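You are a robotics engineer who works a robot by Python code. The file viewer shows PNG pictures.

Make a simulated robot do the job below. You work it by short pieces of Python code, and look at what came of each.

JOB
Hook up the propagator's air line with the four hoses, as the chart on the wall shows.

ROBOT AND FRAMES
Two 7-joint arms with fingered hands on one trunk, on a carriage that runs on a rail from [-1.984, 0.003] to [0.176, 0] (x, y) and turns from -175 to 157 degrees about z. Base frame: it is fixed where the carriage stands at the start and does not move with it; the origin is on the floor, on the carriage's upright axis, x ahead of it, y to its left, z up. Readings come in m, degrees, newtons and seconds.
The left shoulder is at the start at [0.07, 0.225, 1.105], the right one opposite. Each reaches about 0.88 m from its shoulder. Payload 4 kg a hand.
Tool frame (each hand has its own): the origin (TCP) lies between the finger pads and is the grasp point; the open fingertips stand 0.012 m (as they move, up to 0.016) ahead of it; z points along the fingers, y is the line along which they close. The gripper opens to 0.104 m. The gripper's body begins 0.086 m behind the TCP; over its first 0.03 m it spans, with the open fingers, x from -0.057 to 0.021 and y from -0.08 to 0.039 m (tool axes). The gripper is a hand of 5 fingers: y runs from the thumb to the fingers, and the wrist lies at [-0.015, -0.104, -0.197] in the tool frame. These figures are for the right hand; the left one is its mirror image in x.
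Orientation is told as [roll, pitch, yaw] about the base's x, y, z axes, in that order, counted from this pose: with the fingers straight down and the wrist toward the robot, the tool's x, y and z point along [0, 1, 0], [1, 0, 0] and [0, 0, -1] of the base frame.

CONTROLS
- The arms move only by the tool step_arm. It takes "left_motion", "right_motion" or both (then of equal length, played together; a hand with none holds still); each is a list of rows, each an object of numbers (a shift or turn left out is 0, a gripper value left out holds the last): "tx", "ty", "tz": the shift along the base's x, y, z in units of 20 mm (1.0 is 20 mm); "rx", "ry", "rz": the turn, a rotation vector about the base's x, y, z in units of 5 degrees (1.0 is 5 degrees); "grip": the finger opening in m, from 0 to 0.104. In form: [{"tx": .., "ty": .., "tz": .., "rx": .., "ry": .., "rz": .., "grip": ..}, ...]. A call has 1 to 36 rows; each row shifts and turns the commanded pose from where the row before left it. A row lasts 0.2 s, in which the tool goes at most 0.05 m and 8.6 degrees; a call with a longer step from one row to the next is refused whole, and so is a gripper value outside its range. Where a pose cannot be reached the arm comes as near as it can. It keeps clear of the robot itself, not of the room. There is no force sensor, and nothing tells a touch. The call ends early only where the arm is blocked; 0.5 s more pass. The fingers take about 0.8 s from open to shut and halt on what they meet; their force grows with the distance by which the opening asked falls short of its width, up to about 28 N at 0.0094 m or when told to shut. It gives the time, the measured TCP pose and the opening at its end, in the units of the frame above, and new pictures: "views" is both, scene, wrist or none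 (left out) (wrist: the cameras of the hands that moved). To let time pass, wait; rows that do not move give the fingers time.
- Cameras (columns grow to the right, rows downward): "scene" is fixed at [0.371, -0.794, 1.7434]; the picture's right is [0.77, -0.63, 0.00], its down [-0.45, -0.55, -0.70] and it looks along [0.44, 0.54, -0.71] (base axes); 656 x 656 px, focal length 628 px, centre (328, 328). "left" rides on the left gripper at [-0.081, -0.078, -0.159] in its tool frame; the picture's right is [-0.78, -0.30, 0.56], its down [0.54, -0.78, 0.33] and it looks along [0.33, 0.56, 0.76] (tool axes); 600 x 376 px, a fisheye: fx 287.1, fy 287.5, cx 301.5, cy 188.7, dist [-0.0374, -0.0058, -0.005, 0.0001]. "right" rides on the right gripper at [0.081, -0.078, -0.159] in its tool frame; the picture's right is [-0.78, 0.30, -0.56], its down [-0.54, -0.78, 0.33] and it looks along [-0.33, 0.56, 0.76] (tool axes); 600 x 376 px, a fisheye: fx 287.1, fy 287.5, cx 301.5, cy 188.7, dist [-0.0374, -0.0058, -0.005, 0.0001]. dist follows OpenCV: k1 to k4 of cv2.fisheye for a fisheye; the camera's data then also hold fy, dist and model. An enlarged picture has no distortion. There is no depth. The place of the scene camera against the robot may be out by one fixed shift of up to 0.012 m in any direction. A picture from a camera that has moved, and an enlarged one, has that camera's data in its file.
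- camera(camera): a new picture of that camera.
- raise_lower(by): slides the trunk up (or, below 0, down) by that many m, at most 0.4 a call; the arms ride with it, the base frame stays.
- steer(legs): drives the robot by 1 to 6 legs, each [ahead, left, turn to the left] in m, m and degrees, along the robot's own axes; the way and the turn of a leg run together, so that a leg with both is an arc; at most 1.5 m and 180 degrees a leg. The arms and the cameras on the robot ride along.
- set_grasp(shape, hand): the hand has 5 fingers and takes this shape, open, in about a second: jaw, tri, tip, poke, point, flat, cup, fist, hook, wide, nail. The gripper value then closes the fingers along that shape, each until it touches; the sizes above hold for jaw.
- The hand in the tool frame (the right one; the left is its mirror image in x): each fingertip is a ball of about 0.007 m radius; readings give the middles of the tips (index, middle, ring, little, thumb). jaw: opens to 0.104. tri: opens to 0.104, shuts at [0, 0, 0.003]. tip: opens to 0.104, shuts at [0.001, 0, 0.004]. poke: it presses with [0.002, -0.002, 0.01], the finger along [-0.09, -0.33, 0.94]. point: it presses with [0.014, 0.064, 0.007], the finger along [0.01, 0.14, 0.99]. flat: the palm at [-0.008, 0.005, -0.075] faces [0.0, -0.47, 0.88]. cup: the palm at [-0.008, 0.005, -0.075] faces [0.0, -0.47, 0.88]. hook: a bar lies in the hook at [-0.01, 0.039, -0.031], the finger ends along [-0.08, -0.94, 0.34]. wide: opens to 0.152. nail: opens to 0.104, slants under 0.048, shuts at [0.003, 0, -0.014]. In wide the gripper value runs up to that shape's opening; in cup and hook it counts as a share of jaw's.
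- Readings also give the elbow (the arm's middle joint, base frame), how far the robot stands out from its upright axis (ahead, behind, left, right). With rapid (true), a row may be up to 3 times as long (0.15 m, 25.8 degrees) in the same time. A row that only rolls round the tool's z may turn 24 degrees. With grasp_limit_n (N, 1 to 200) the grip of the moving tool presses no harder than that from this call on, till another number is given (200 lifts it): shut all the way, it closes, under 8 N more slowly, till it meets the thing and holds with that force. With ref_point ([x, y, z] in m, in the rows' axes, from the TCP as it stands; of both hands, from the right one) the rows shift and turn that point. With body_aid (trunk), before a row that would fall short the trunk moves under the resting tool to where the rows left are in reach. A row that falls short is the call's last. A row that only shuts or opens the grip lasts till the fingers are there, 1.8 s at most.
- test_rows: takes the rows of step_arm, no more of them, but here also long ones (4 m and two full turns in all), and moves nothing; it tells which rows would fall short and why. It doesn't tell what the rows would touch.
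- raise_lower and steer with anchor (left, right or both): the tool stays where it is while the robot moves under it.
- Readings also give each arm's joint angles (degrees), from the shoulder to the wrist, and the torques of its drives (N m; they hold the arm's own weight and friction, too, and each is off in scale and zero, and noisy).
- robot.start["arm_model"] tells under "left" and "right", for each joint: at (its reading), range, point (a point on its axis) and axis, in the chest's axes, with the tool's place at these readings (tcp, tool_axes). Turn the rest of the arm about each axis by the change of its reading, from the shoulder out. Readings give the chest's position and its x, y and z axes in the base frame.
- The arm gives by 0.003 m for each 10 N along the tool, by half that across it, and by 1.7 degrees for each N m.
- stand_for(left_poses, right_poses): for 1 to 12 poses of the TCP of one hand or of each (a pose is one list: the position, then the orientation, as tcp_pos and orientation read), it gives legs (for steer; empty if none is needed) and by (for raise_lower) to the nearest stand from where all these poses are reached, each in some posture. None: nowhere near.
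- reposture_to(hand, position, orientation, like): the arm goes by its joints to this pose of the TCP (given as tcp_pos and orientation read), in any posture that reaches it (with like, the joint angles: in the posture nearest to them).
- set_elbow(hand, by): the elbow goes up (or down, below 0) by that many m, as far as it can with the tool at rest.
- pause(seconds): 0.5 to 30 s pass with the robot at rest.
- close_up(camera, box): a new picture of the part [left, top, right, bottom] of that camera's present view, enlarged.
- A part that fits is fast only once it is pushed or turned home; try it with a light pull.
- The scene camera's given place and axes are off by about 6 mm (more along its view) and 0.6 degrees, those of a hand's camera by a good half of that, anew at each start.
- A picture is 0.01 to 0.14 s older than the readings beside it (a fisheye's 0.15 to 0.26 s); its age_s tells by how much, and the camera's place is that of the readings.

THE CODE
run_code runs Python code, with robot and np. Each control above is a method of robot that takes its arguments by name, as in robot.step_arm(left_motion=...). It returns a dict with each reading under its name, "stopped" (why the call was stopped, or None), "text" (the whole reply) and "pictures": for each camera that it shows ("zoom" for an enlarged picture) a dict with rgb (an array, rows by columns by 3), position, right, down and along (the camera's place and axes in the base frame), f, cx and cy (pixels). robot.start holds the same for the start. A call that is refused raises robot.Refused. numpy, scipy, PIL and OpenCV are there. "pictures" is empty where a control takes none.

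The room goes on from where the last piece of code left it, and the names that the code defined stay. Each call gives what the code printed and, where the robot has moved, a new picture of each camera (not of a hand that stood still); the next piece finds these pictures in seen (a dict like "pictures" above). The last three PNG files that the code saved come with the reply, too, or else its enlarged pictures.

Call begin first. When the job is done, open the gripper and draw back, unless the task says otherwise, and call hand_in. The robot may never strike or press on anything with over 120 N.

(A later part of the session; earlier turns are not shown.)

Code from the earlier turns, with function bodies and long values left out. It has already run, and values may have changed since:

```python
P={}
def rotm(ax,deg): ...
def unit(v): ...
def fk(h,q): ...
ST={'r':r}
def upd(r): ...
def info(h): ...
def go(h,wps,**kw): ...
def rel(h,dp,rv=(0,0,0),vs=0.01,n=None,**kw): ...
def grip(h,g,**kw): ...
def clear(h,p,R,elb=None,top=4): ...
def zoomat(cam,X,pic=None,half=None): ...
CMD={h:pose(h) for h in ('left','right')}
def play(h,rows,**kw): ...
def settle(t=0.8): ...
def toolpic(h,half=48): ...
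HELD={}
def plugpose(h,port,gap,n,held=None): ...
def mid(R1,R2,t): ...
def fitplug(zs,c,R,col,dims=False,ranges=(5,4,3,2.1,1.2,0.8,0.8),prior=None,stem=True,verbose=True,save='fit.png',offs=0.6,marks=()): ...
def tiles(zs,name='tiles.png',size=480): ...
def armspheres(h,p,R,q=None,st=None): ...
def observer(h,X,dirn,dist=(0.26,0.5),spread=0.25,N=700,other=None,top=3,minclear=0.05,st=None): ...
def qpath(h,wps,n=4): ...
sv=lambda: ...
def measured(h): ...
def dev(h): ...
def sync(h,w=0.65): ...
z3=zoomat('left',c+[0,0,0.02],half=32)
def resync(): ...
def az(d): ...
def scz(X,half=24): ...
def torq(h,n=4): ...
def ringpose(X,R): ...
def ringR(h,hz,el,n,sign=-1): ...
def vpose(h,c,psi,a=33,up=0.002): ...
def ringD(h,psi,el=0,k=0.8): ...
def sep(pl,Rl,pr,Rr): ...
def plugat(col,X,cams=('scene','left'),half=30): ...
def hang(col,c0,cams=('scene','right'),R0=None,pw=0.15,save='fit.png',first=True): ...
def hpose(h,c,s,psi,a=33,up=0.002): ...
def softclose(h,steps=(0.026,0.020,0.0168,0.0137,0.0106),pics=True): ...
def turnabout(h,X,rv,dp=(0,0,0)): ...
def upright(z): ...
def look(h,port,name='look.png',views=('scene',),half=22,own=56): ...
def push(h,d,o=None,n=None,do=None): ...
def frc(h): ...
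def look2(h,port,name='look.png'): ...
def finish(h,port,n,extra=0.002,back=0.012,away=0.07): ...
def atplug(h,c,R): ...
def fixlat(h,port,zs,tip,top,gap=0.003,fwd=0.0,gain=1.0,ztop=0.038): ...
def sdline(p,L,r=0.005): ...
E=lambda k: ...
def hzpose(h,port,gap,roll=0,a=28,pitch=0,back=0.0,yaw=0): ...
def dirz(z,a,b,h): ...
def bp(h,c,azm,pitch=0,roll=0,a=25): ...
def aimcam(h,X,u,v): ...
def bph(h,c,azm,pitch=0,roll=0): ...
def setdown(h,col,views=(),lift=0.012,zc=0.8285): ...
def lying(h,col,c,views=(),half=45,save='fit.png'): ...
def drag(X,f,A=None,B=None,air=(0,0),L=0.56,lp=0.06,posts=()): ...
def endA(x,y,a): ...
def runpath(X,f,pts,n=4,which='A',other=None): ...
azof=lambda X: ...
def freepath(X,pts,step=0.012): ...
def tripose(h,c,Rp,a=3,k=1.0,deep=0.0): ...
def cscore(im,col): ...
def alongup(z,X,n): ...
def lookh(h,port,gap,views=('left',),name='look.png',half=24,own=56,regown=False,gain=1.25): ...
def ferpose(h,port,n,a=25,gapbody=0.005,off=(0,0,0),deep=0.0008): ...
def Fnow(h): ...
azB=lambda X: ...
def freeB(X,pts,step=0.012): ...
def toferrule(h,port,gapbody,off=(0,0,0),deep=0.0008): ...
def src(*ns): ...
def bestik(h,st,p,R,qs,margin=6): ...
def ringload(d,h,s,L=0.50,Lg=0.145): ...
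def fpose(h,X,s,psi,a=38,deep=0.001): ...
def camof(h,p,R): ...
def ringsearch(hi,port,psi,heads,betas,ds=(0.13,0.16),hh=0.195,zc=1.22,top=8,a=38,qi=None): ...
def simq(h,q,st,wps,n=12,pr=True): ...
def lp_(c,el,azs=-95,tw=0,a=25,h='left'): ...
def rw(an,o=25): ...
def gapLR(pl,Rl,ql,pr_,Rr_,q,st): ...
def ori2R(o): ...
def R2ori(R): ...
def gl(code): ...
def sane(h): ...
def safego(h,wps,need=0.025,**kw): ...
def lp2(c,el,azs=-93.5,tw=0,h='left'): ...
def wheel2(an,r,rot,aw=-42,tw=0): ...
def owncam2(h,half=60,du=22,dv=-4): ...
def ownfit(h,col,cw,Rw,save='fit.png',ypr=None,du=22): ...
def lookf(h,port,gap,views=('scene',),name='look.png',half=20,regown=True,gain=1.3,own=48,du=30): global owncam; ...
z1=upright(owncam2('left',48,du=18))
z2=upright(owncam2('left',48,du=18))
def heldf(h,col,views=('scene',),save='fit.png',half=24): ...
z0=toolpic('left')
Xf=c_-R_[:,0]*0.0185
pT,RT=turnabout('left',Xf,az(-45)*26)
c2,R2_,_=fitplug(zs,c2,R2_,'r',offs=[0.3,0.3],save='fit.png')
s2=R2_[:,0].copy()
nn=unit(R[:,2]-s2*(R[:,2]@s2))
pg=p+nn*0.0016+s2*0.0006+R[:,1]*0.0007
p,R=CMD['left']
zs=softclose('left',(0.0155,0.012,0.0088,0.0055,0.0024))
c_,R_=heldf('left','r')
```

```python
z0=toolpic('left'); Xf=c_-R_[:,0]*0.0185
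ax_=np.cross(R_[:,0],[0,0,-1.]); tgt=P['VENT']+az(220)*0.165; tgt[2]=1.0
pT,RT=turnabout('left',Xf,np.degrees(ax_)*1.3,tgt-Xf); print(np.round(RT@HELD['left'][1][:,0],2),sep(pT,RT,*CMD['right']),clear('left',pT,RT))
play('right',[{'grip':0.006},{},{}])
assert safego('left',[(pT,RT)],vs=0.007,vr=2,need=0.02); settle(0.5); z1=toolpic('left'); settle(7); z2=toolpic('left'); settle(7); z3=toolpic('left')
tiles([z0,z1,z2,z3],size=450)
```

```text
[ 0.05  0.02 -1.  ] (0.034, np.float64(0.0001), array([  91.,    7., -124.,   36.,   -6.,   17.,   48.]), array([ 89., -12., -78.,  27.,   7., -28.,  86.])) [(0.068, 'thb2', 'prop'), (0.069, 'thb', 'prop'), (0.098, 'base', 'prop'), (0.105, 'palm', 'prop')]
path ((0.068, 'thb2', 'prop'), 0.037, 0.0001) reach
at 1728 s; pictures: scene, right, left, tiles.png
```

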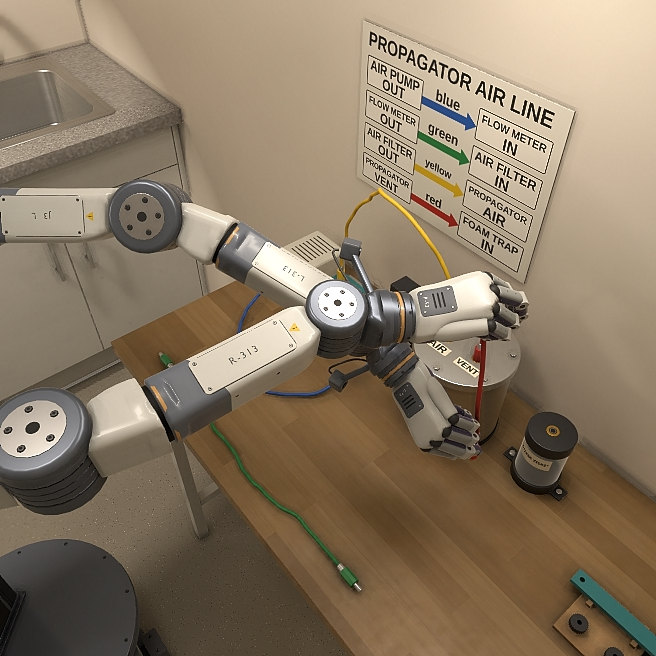

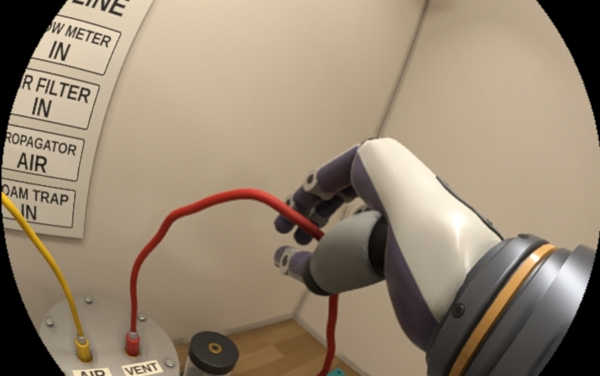

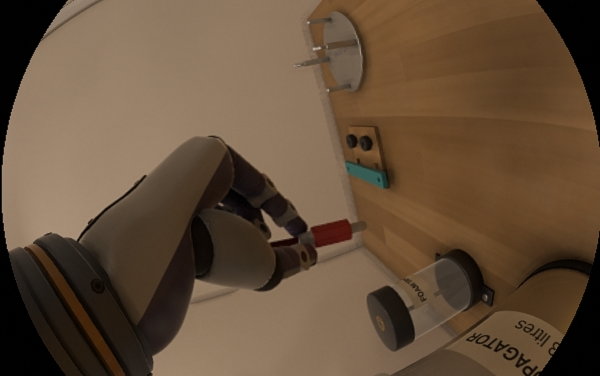

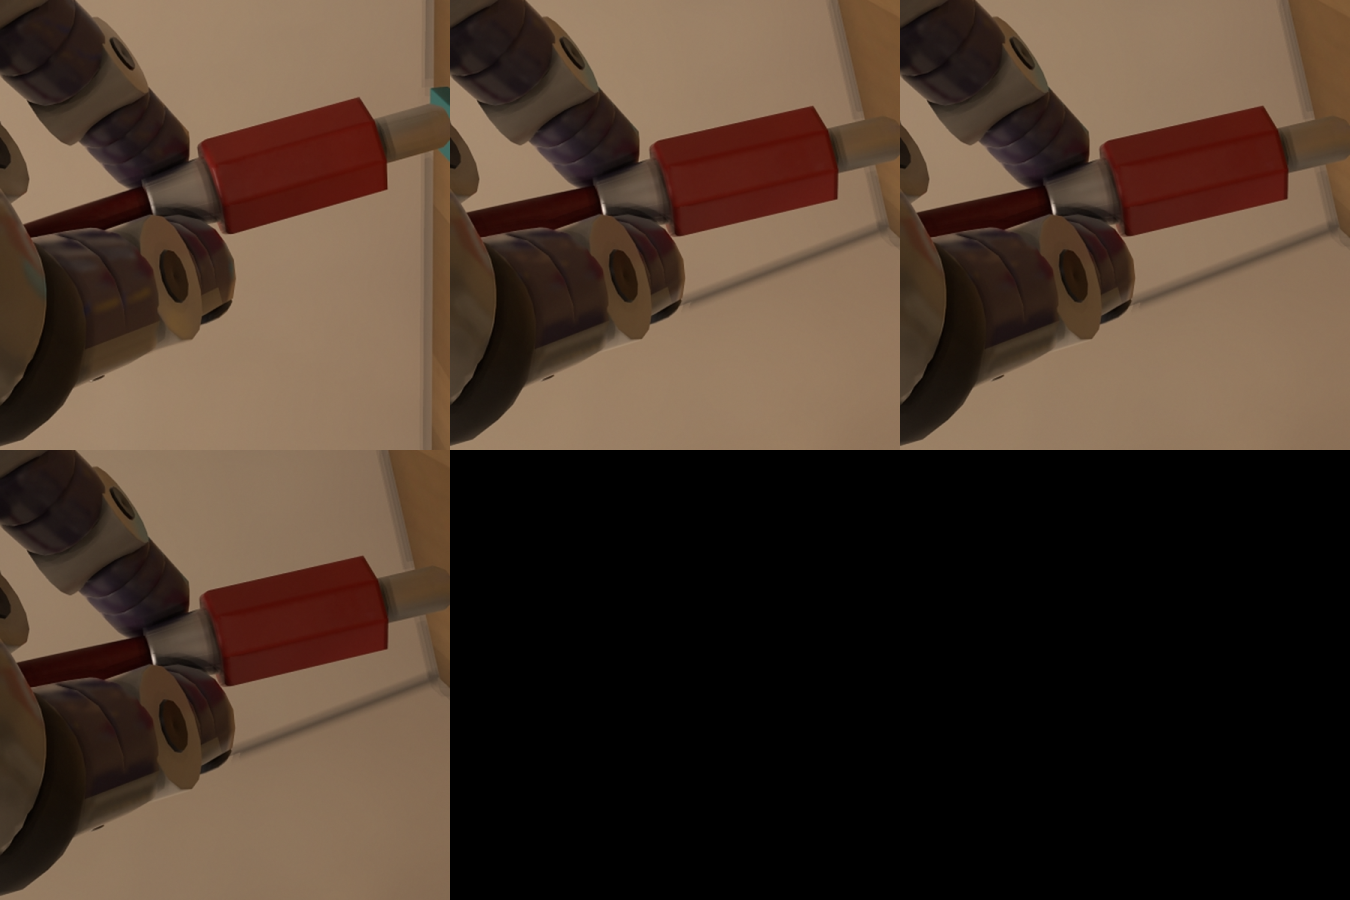

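```python
play('right',[{'grip':0.02},{},{'grip':0.04},{},{'grip':0.06},{},{}]); settle(1.0); z0=toolpic('right',110)
p,R=CMD['right']
w_=[(p-R[:,2]*0.045,R),(p-R[:,2]*0.075+[-0.03,-0.01,0.0],R)]
assert safego('right',w_,vs=0.008); settle(1.0); z1=toolpic('right',110)
tiles([z0,z1,toolpic('left')],size=500)
```

```text
path ((0.166, 'thb2', 'yellow'), 0.029, 0.0001) reach
at 1736 s; pictures: scene, right, tiles.png
```

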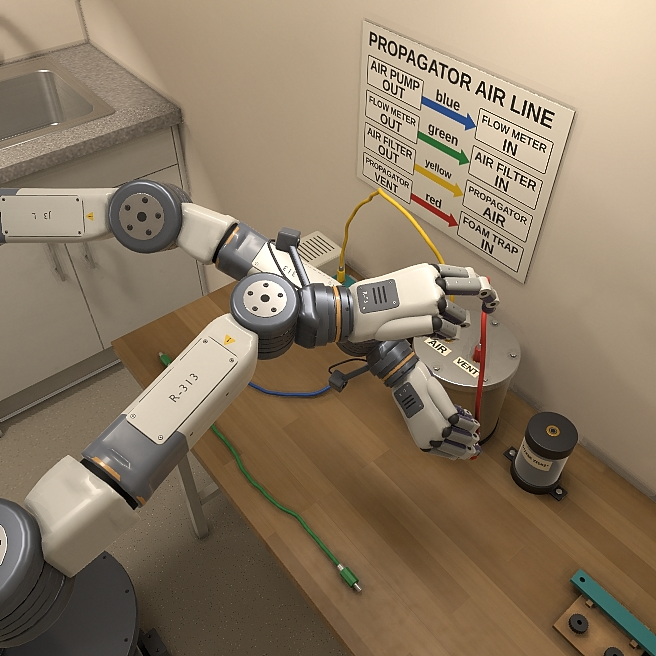

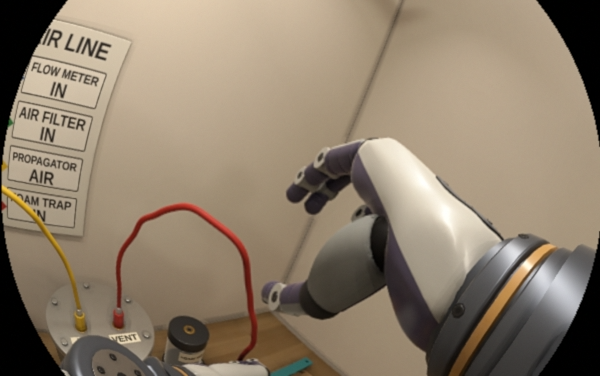

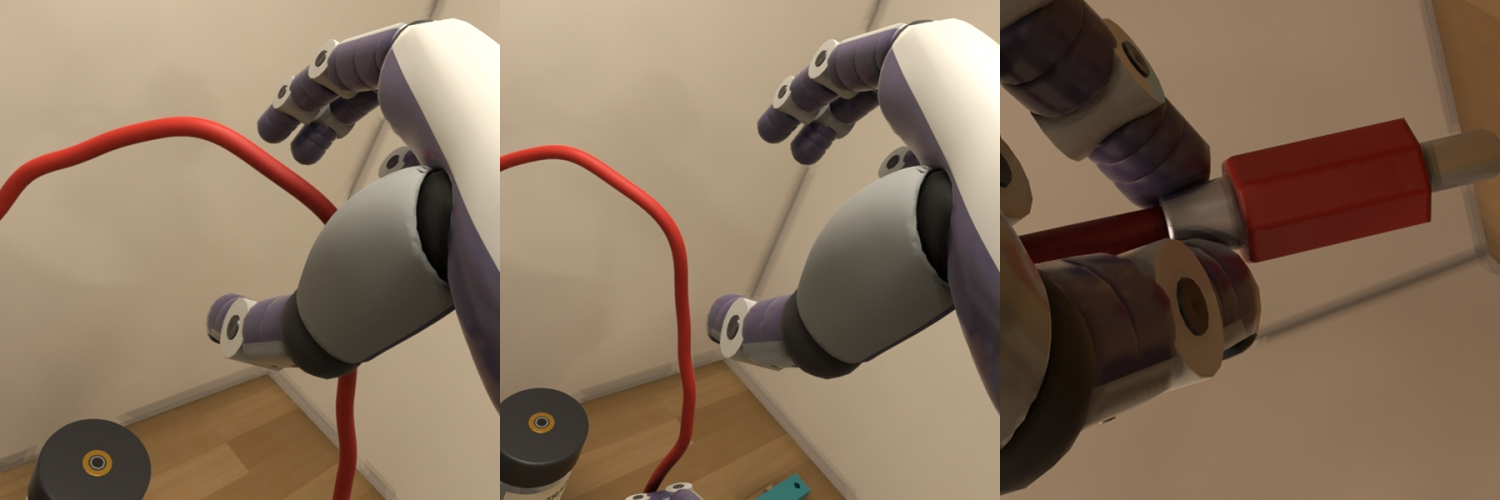

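```python
p,R=CMD['right']; assert safego('right',[(p+[-0.12,-0.06,0.0],R),(np.array([0.58,-0.58,1.22]),R)],vs=0.03); info('right')
for hd in (-70,-75,-80):
  st=(0.174,hd,1.22); o='hd %d'%hd
  for psi in (-15,-5,5):
    p,R=plugpose('left','foam',-0.013,az(psi)); q,e=bestik('left',st,p,R,[[80,40,-90,40,30,-25,0]],margin=3)
    el_=fk('left',q)[2][3]@rotm([0,0,1],st[1]).T+[st[0],0,st[2]]
    o+=' | %d e%.4f %s %s'%(psi,e,np.round(q).astype(int).tolist(),clear('left',p,R,el_)[0])
  print(o)
st=(0.174,-76,1.22); p,R=plugpose('left','foam',0.003,az(-5)); q,e=bestik('left',st,p,R,[[80,40,-90,40,30,-25,0]],margin=3)
obs=observer('right',P['foam']+[0,0,0.01],unit(az(205)+[0,0,0.3]),dist=(0.4,0.62),spread=0.3,N=5000,other=armspheres('left',p,R,q,st),st=st,top=6)
```

```text
path ((0.235, 'tcp', 'yellow'), 0.08, 0.0) reach
right [0.5788, -0.5797, 1.2202] [20.6, -46.6, -47.7] open 0.0586 q [84.4, 51.7, -78.3, 110.2, 12.3, -48.8, 89.2] elb [0.0702, -0.5526, 1.2221] chest [0.1739, 0.0002, 1.2409] -42.2
hd -70 | -15 e0.0001 [77, 36, -83, 22, 91, -17, -73] (0.013, 'thb', 'prop') | -5 e0.0001 [77, 32, -83, 20, 57, -19, -35] (0.024, 'thb', 'prop') | 5 e0.0038 [78, 24, -82, 9, 43, -23, -20] (0.032, 'pip1', 'foam')
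hd -75 | -15 e0.0000 [77, 48, -89, 35, 79, -15, -53] (0.013, 'thb', 'prop') | -5 e0.0000 [76, 45, -83, 34, 45, -23, -20] (0.024, 'thb', 'prop') | 5 e0.0000 [76, 39, -81, 28, 32, -30, -7] (0.032, 'pip1', 'foam')
hd -80 | -15 e0.0000 [76, 58, -90, 43, 70, -15, -42] (0.013, 'thb', 'prop') | -5 e0.0000 [74, 55, -83, 43, 41, -24, -13] (0.024, 'thb', 'prop') | 5 e0.0000 [74, 51, -81, 39, 30, -33, -2] (0.032, 'pip1', 'foam')
cost 1.45 [ 0.584 -0.593  1.084] [105.  56. -56.] q [ 69.  -7. -58.  44.  97. -44.  92.] dir [-0.92 -0.16  0.35] L 0.62 clear 0.211 other 0.207
cost 1.49 [ 0.58  -0.593  1.061] [ 87.  34. -73.] q [ 68.  -2. -69.  56.  79. -28.  96.] dir [-0.93 -0.07  0.37] L 0.62 clear 0.192 other 0.206
cost 1.51 [ 0.591 -0.544  1.043] [ 99.  79. -58.] q [ 70. -12. -59.  39.  96. -60. 108.] dir [-0.94 -0.15  0.31] L 0.57 clear 0.177 other 0.176
cost 1.52 [ 0.6   -0.519  0.995] [ 89.  78. -81.] q [ 59.  -8. -60.  59.  69. -49. 137.] dir [-0.97 -0.05  0.24] L 0.56 clear 0.131 other 0.162
cost 1.54 [ 0.608 -0.508  1.028] [ 90.  67. -64.] q [ 66. -10. -64.  50.  89. -51. 107.] dir [-0.94 -0.07  0.33] L 0.55 clear 0.164 other 0.151
cost 1.56 [ 0.581 -0.59   0.985] [119.  46. -52.] q [ 53. -12. -47.  37. 112. -33.  56.] dir [-0.98 -0.12  0.14] L 0.61 clear 0.102 other 0.203
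at 1739 s; pictures: scene, right
```

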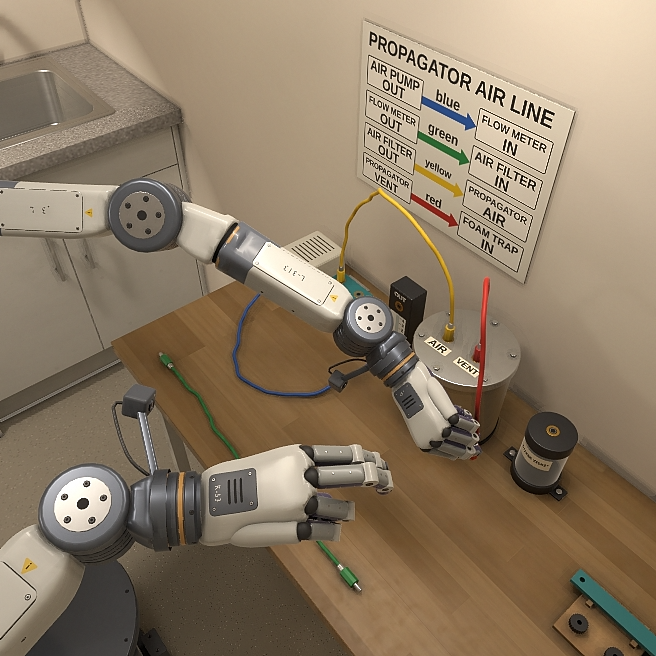

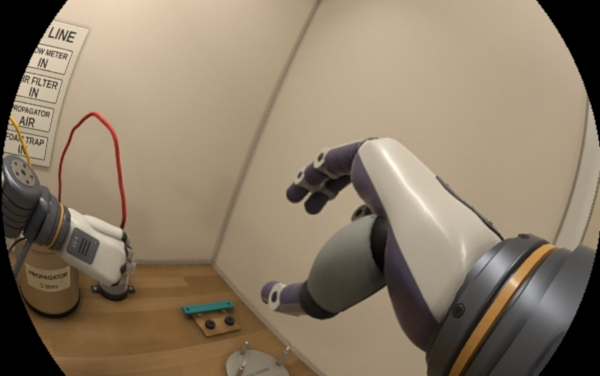

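```python
r=upd(robot.steer(legs=[[0,0,-16]],anchor='both')); print(r['stopped']); z0=toolpic('left'); info('left')
r=upd(robot.steer(legs=[[0,0,-16.5]],anchor='both')); print(r['stopped']); resync(); z1=toolpic('left')
tiles([z0,z1],size=450)
```

```text
None
left [0.8444, -0.5402, 1.0038] [57.1, 2.7, -130.6] open 0.0011 q [97.7, 35.4, -130.2, 62.9, 29.7, 3.5, 11.6] elb [0.7104, -0.0873, 1.2717] chest [0.1753, -0.0005, 1.2467] -57.8
None
left [0.8458, -0.5394, 1.0038] [57.3, 2.6, -130.8] open 0.0011 q [104.0, 65.4, -131.3, 79.8, 24.9, -2.5, 7.1] elb [0.74, -0.0783, 1.2704] chest [0.1753, -0.0001, 1.244] -74.7
right [0.5789, -0.5796, 1.2203] [20.2, -46.7, -47.9] open 0.0586 q [86.7, 3.3, -81.4, 76.9, 15.4, -32.1, 82.5] elb [0.0643, -0.4549, 1.2254] chest [0.1753, -0.0001, 1.244] -74.7
stand [  0.175 -74.805   1.244] [0.1753, -0.0028, -74.7]
at 1746 s; pictures: scene, tiles.png
```

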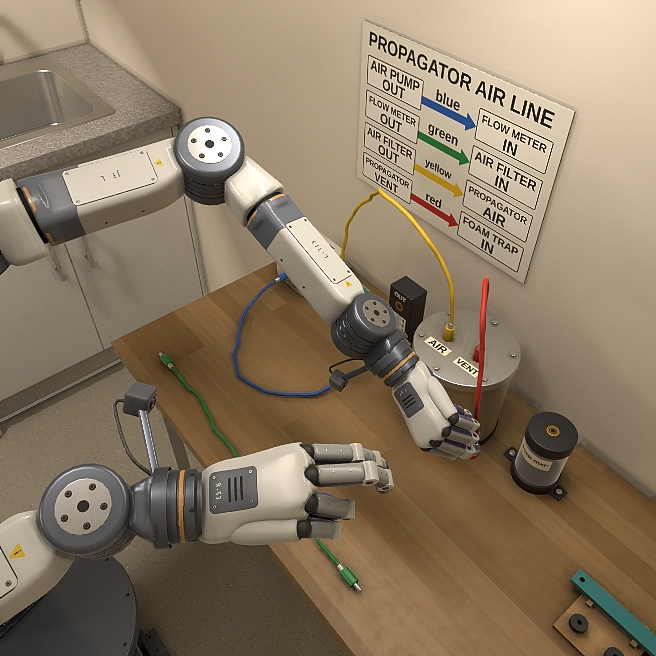

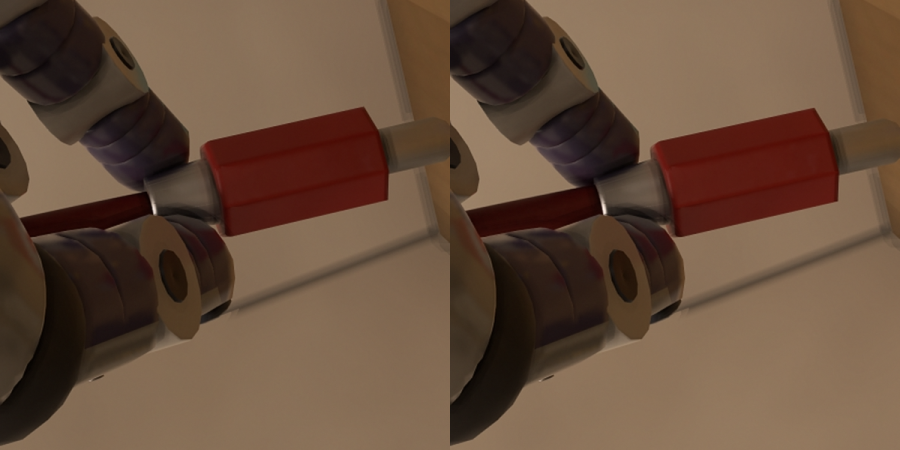

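```python
upd(robot.set_grasp(shape='tip',hand='right')); grip('right',0.02)
c_,R_=heldf('left','r')
pob,Rob=obs[2][1],obs[2][2]; qpath('right',[(pob,Rob)])
assert safego('right',[(pob,Rob)],vs=0.03,vr=7); settle(0.6); sync('right')
pH,RH=plugpose('left','foam',0.016,az(-8)); p,R=CMD['left']
w_=[(np.array([0.915,-0.588,1.008]),mid(R,RH,0.65)),(pH,RH)]; qpath('left',w_)
assert safego('left',w_,vs=0.008,vr=2.5,need=0.015); settle(1.5); sync('left'); info('left')
zs=lookf('left','foam',0.016,views=('right','scene'),own=56,du=42,half=16)
```

```text
ferrule [-1.8  0.6  6.1] tilt 36.1 side -2.8 s [ 0.107  0.034 -0.994]
  q [ 67. -10. -56.  40.  92. -60. 107.] e 0.0000
path ((0.177, 'pip1', 'table'), 0.147, 0.0) reach
right sync [-1.1  1.   1.9] [-0.04  0.01  0.  ]
  q [ 82.  55. -98.  60.  41. -20.  -7.] e 0.0000
  q [ 76.  47. -82.  36.  50. -22. -24.] e 0.0000
path ((0.036, 'thb', 'prop'), 0.141, 0.0002) reach
left sync [ 1.2 -1.   1.7] [-0.15  0.15  0.28]
left [0.9951, -0.5819, 1.0103] [53.8, -3.1, -95.7] open 0.0011 q [92.9, 44.4, -127.8, 37.2, 66.0, -13.1, -4.2] elb [0.6953, -0.1935, 1.2284] chest [0.1748, -0.0007, 1.2278] -74.7
 reg [0.77 1.14 0.18]
 reg [-0.6  -0.49  0.18]
 reg [-0.02  0.08  0.13]
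at 1761 s; pictures: scene, right, left, fit.png, look.png
```

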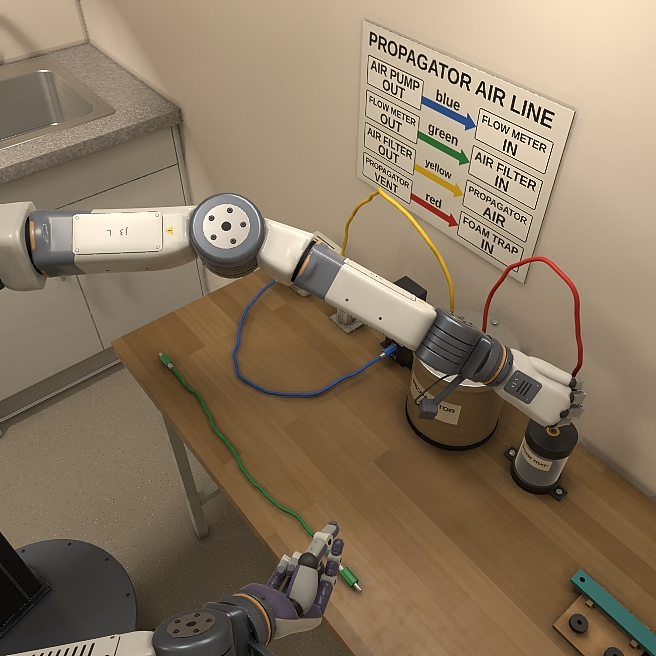

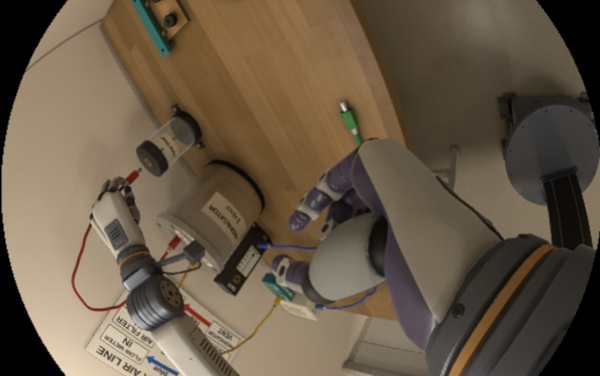

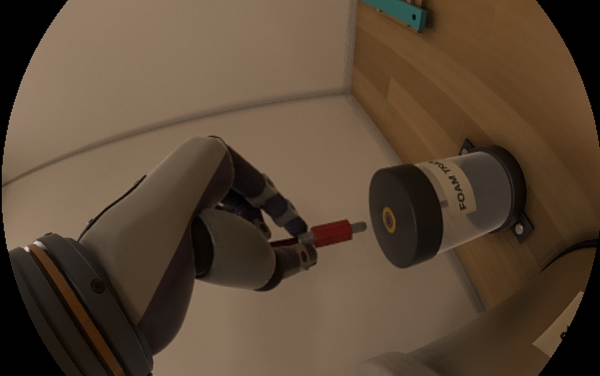

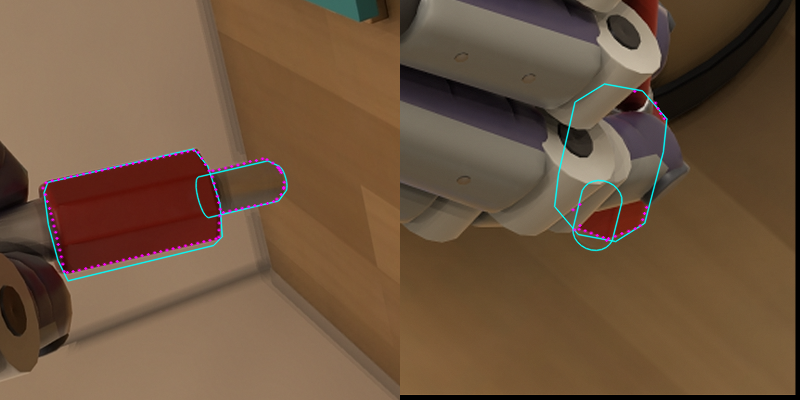

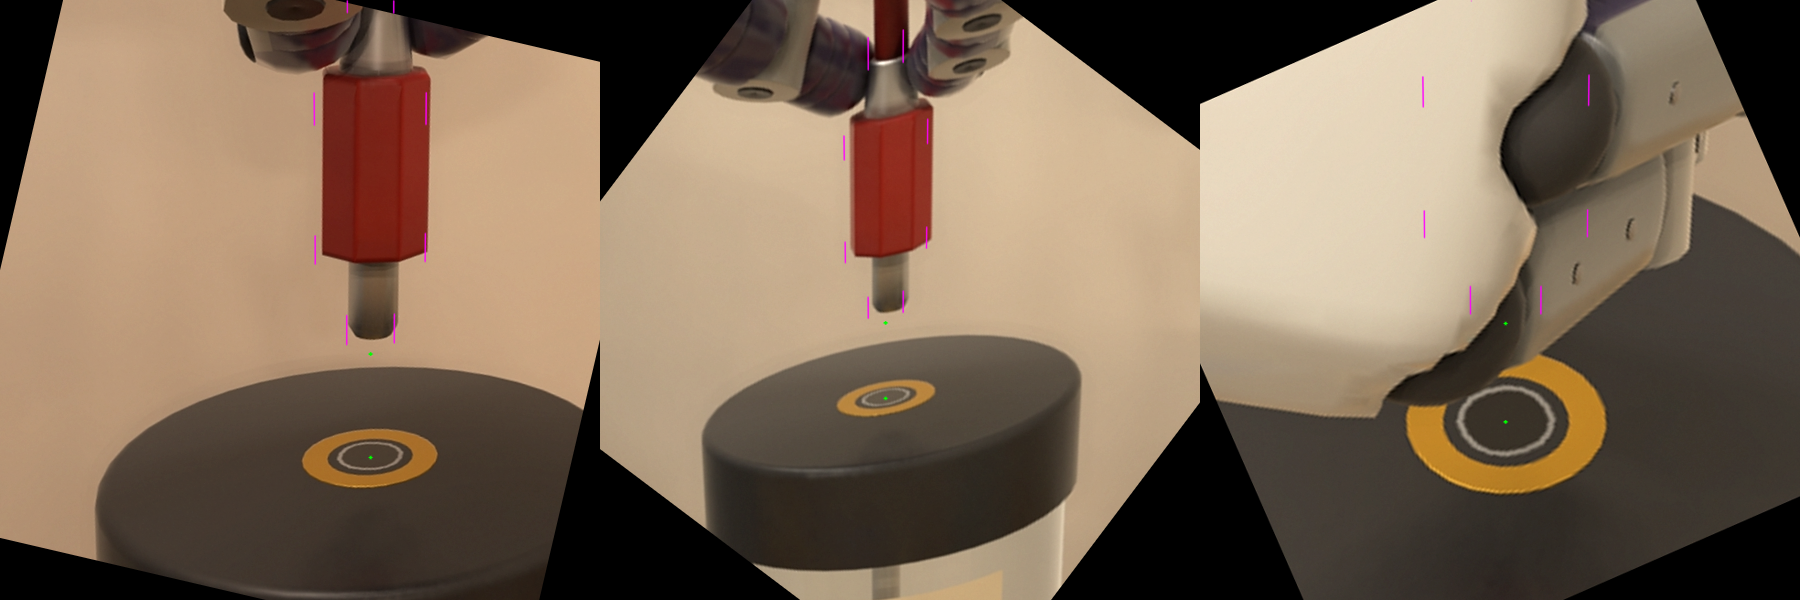

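```python
pN,RN=fixlat('left','foam',zs[:2],(2.5,4.5),(6,5.5),gap=0.018,fwd=0.015)
go('left',[(pN,RN)],n=8); settle(1.0); dev('left')
zs=lookf('left','foam',0.003,views=('right',),own=48,du=34,half=11)
```

```text
px/mm [7.  5.1] tip [ 0.7 -0.8  0. ] top [ 0.1 -1.1  0. ] lean 0.9
left dev [0.3 0.2 1.2] [ 0.16 -0.44 -0.25]
 reg [1.29 1.65 0.16]
 reg [-0.6  -0.49  0.16]
at 1764 s; pictures: scene, left, look.png
```

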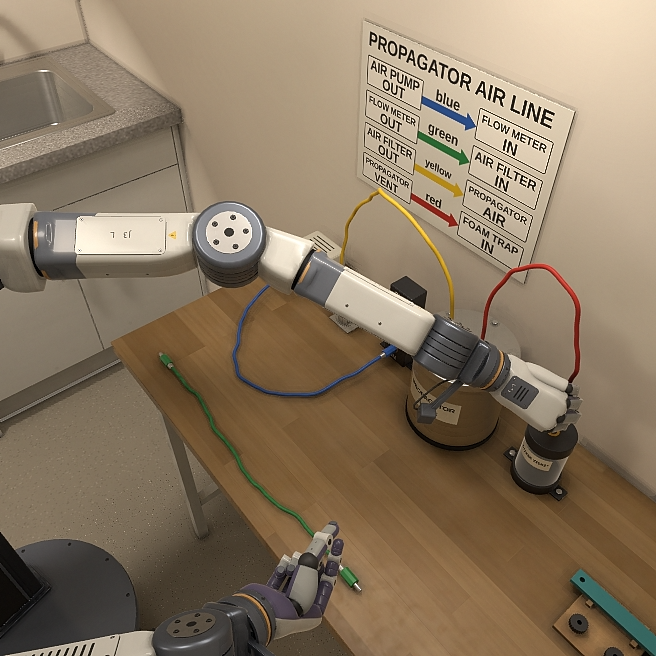

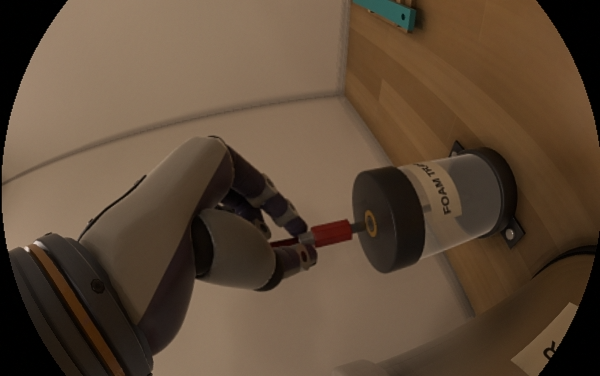

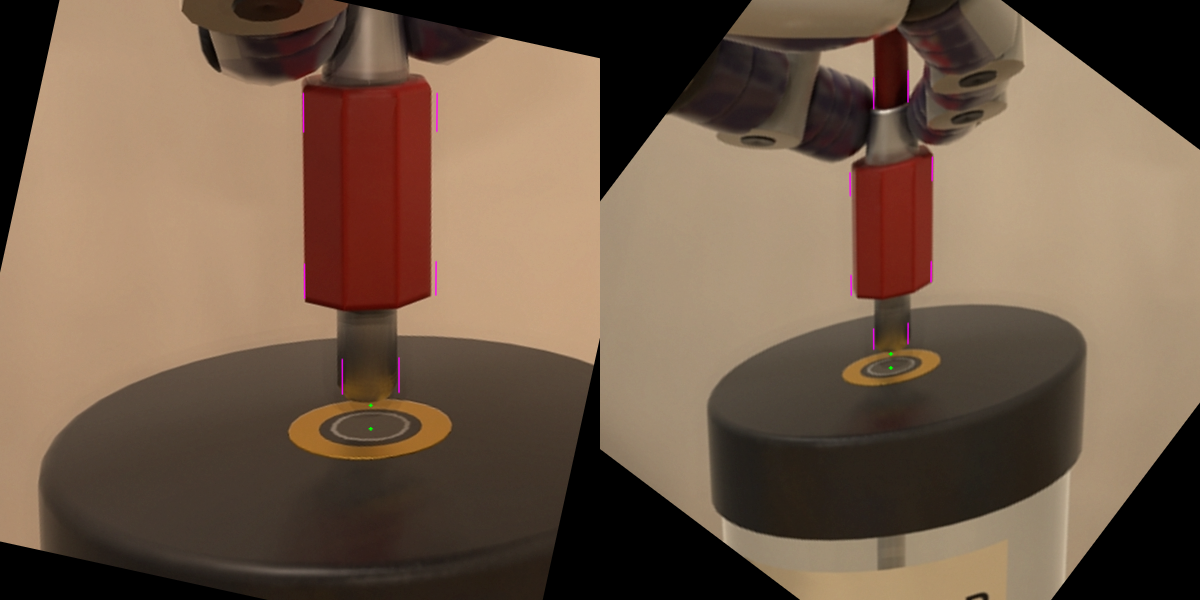

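```python
pN,RN=fixlat('left','foam',zs[:2],(-3,1.2),(-3,1.2),gap=0.003,fwd=0.0)
go('left',[(pN,RN)],n=2); settle(0.6); T0=torq('left',2)
push('left',[0,0,-0.006],n=4); settle(0.6); Fnow('left'); zs=lookf('left','foam',-0.002,views=('right',),own=48,du=30,half=11,name='look0.png')
push('left',[0,0,-0.007],n=5); settle(0.6); dev('left'); Fnow('left')
zs=lookf('left','foam',-0.007,views=('right',),own=48,du=24,half=11)
```

```text
px/mm [8.4 5.1] tip [ 0.9 -0.1  0. ] top [ 0.9 -0.1  0. ] lean 0.0
F [-2.6  3.   1.5]
 reg [1.63 2.12 0.15]
 reg [-0.6  -0.49  0.16]
left dev [ 0.7 -0.3  2.5] [ 0.02 -0.44 -0.26]
F [-0.9  2.2 -2.8]
 reg [2.   2.97 0.03]
 reg [ 0.28 -0.27  0.16]
at 1771 s; pictures: scene, left, look0.png, look.png
```

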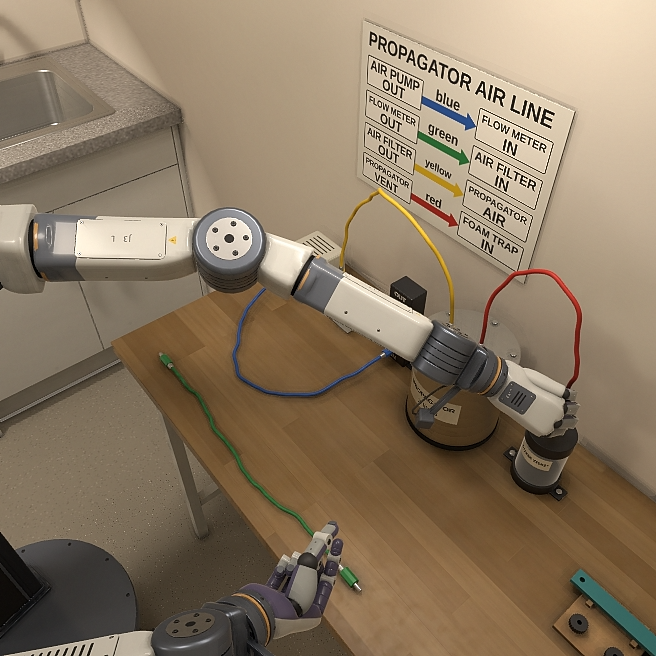

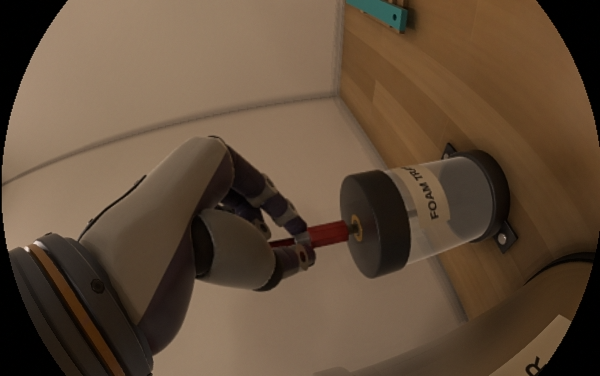

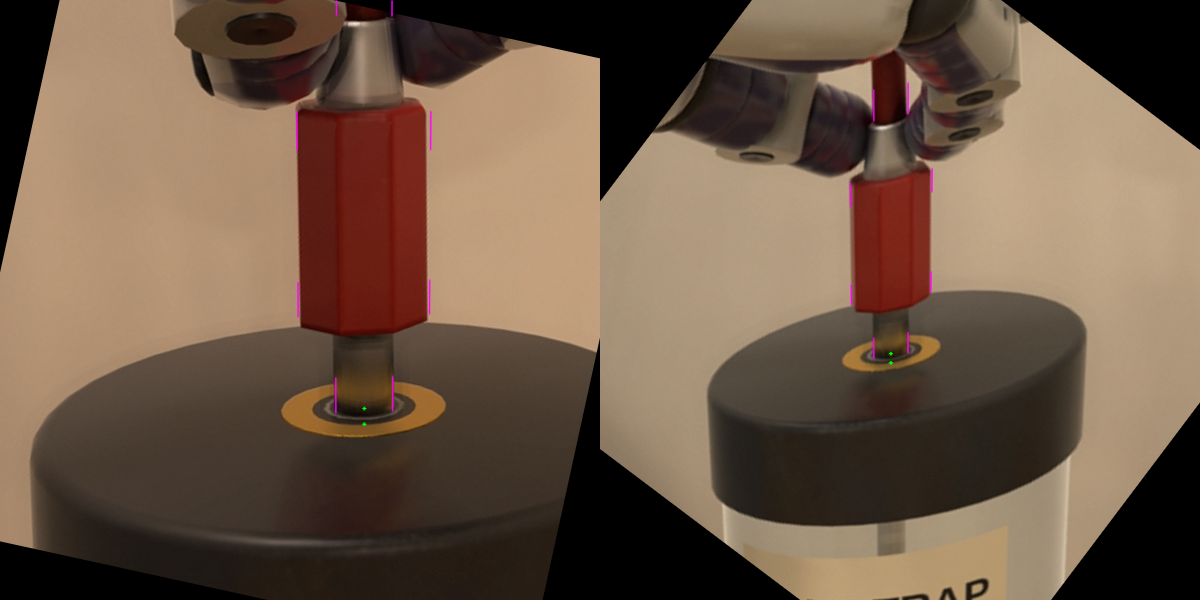

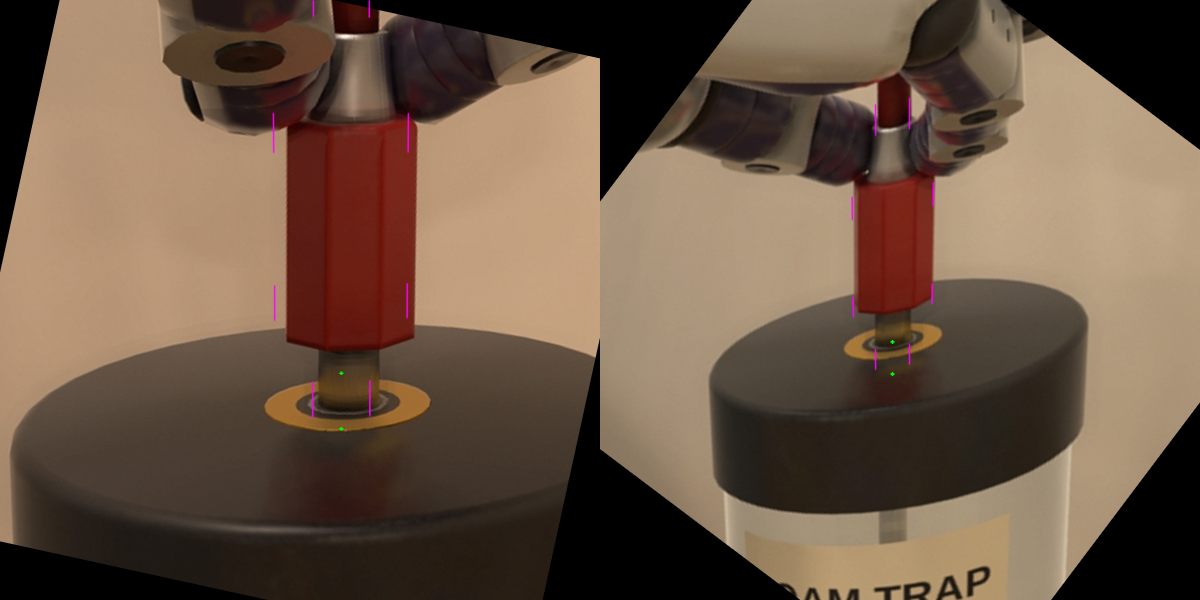

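```python
push('left',[0.0005,0.0014,-0.010],n=7); settle(0.6); dev('left'); Fnow('left')
zs=lookf('left','foam',-0.011,views=('right',),own=48,du=20,half=11)
```

```text
left dev [0.6 0.2 7.2] [-0.32 -0.22 -0.05]
F [-1.4  3.4 -7.6]
 reg [-1.87  2.61  0.05]
 reg [-1.14  0.93  0.13]
at 1773 s; pictures: scene, left, look.png
```

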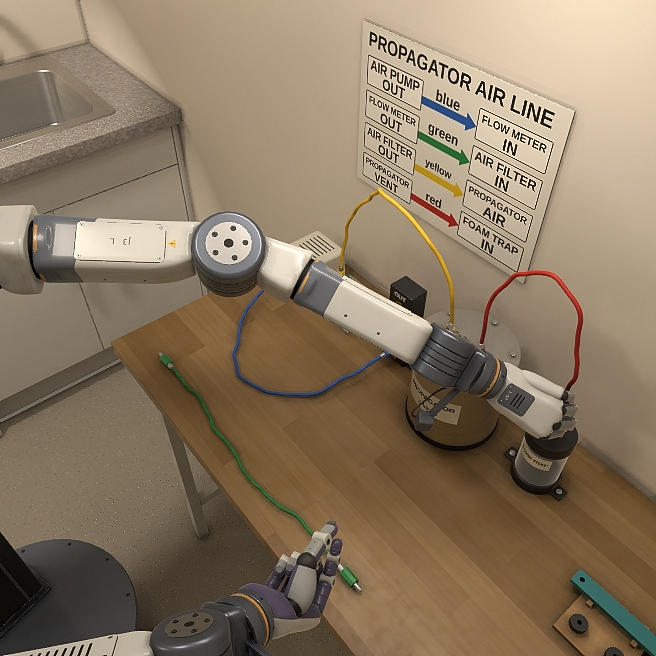

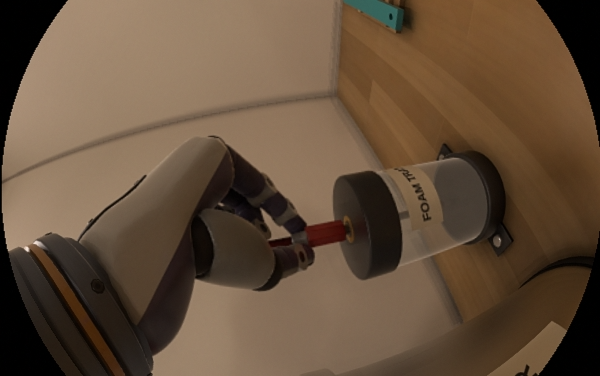

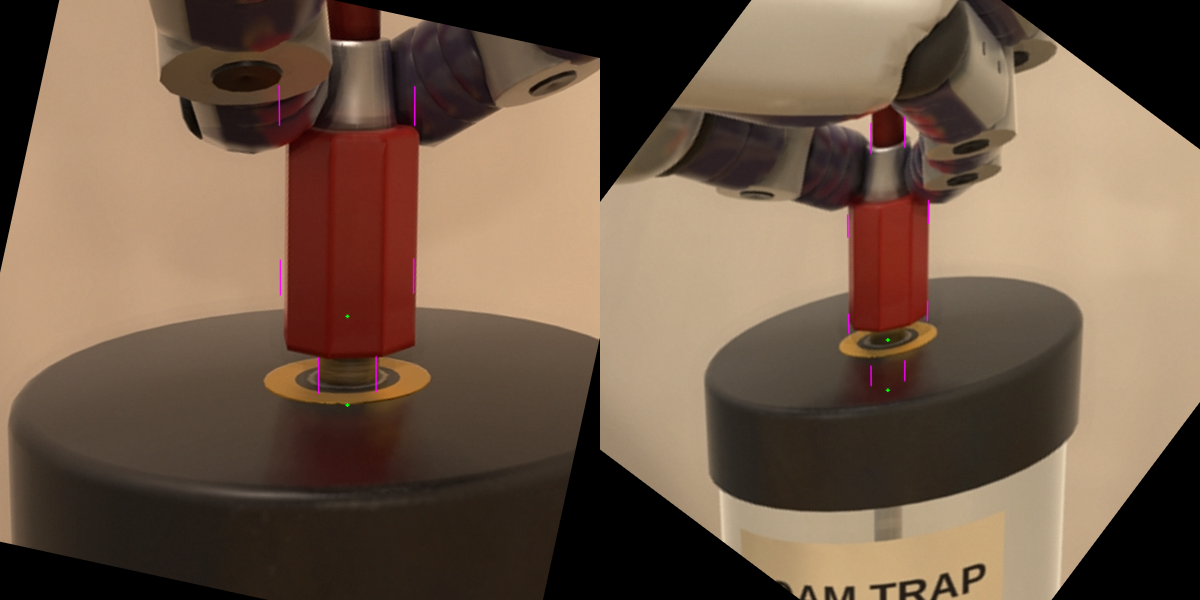

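```python
push('left',[0.0005,0.0009,-0.005],n=4); settle(0.6); dev('left'); Fnow('left')
zs=lookf('left','foam',-0.013,views=('right',),own=48,du=18,half=11)
```

```text
left dev [ 0.2 -0.9  7.1] [-0.31 -0.18  0.  ]
F [-3.2  5.7 -6.9]
 reg [-2.52 -0.56  0.02]
 reg [-1.14  1.04  0.12]
at 1775 s; pictures: scene, left, look.png
```

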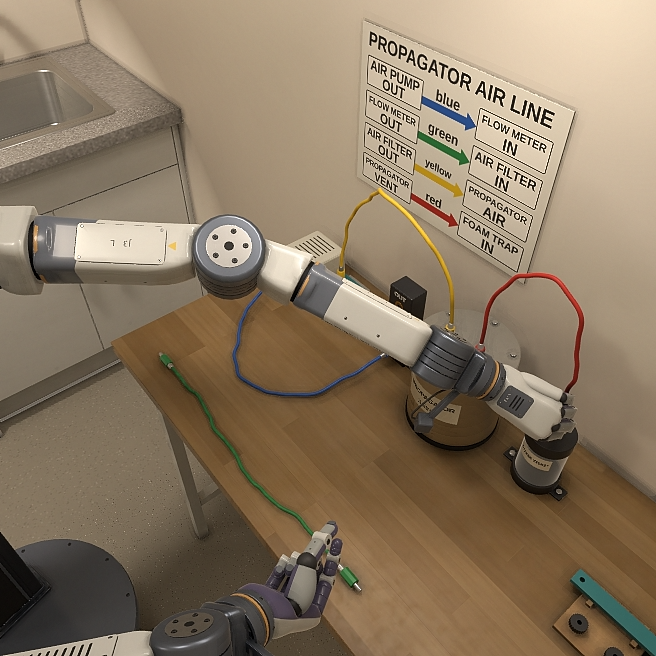

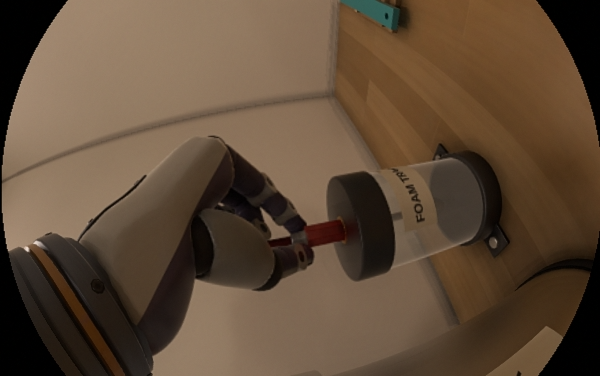

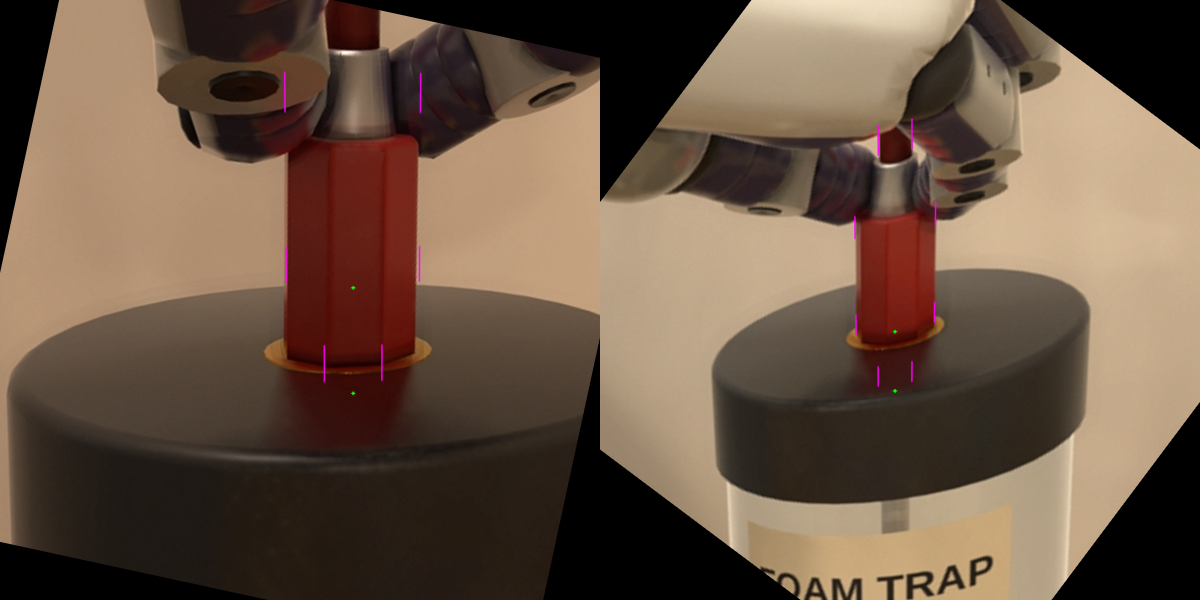

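```python
push('left',[0,0,-0.001],n=2); settle(0.5)
push('left',[-0.0008,-0.002,0.009],n=5); push('left',[0,0,0.006],n=3); settle(0.6); dev('left'); Fnow('left'); z1=upright(owncam2('left',48,du=18))
push('left',[0,0,-0.004],n=2); play('left',[{'grip':0.008},{},{'grip':0.016},{},{'grip':0.024},{},{}]); settle(0.8); z2=upright(owncam2('left',48,du=18))
p,R=CMD['left']
assert safego('left',[(p-az(-8)*0.035+[0,0,0.003],R),(p+[-0.10,0.005,0.02],R),(p+[-0.19,0.06,0.07],R)],vs=0.012,need=0.015); settle(0.8); sync('left')
tiles([z1,z2,scz(P['foam']+[0,0,0.02],26)],size=500)
```

```text
left dev [1.1 0.7 1.7] [ 0.24 -0.08  0.02]
F [-3.   3.5  4.1]
path ((0.013, 'tcp', 'foam'), 0.073, 0.0001) reach
NOT MOVED
Traceback (most recent call last):
  File "code273", line 5, in <module>
    assert safego('left',[(p-az(-8)*0.035+[0,0,0.003],R),(p+[-0.10,0.005,0.02],R),(p+[-0.19,0.06,0.07],R)],vs=0.012,need=0.015); settle(0.8); sync('left')
           ~~~~~~^^^^^^^^^^^^^^^^^^^^^^^^^^^^^^^^^^^^^^^^^^^^^^^^^^^^^^^^^^^^^^^^^^^^^^^^^^^^^^^^^^^^^^^^^^^^^^^^^^^^^^^^^^^^^^
AssertionError
at 1784 s; pictures: scene, left, 2719_zoom.png, 2723_zoom.png
```

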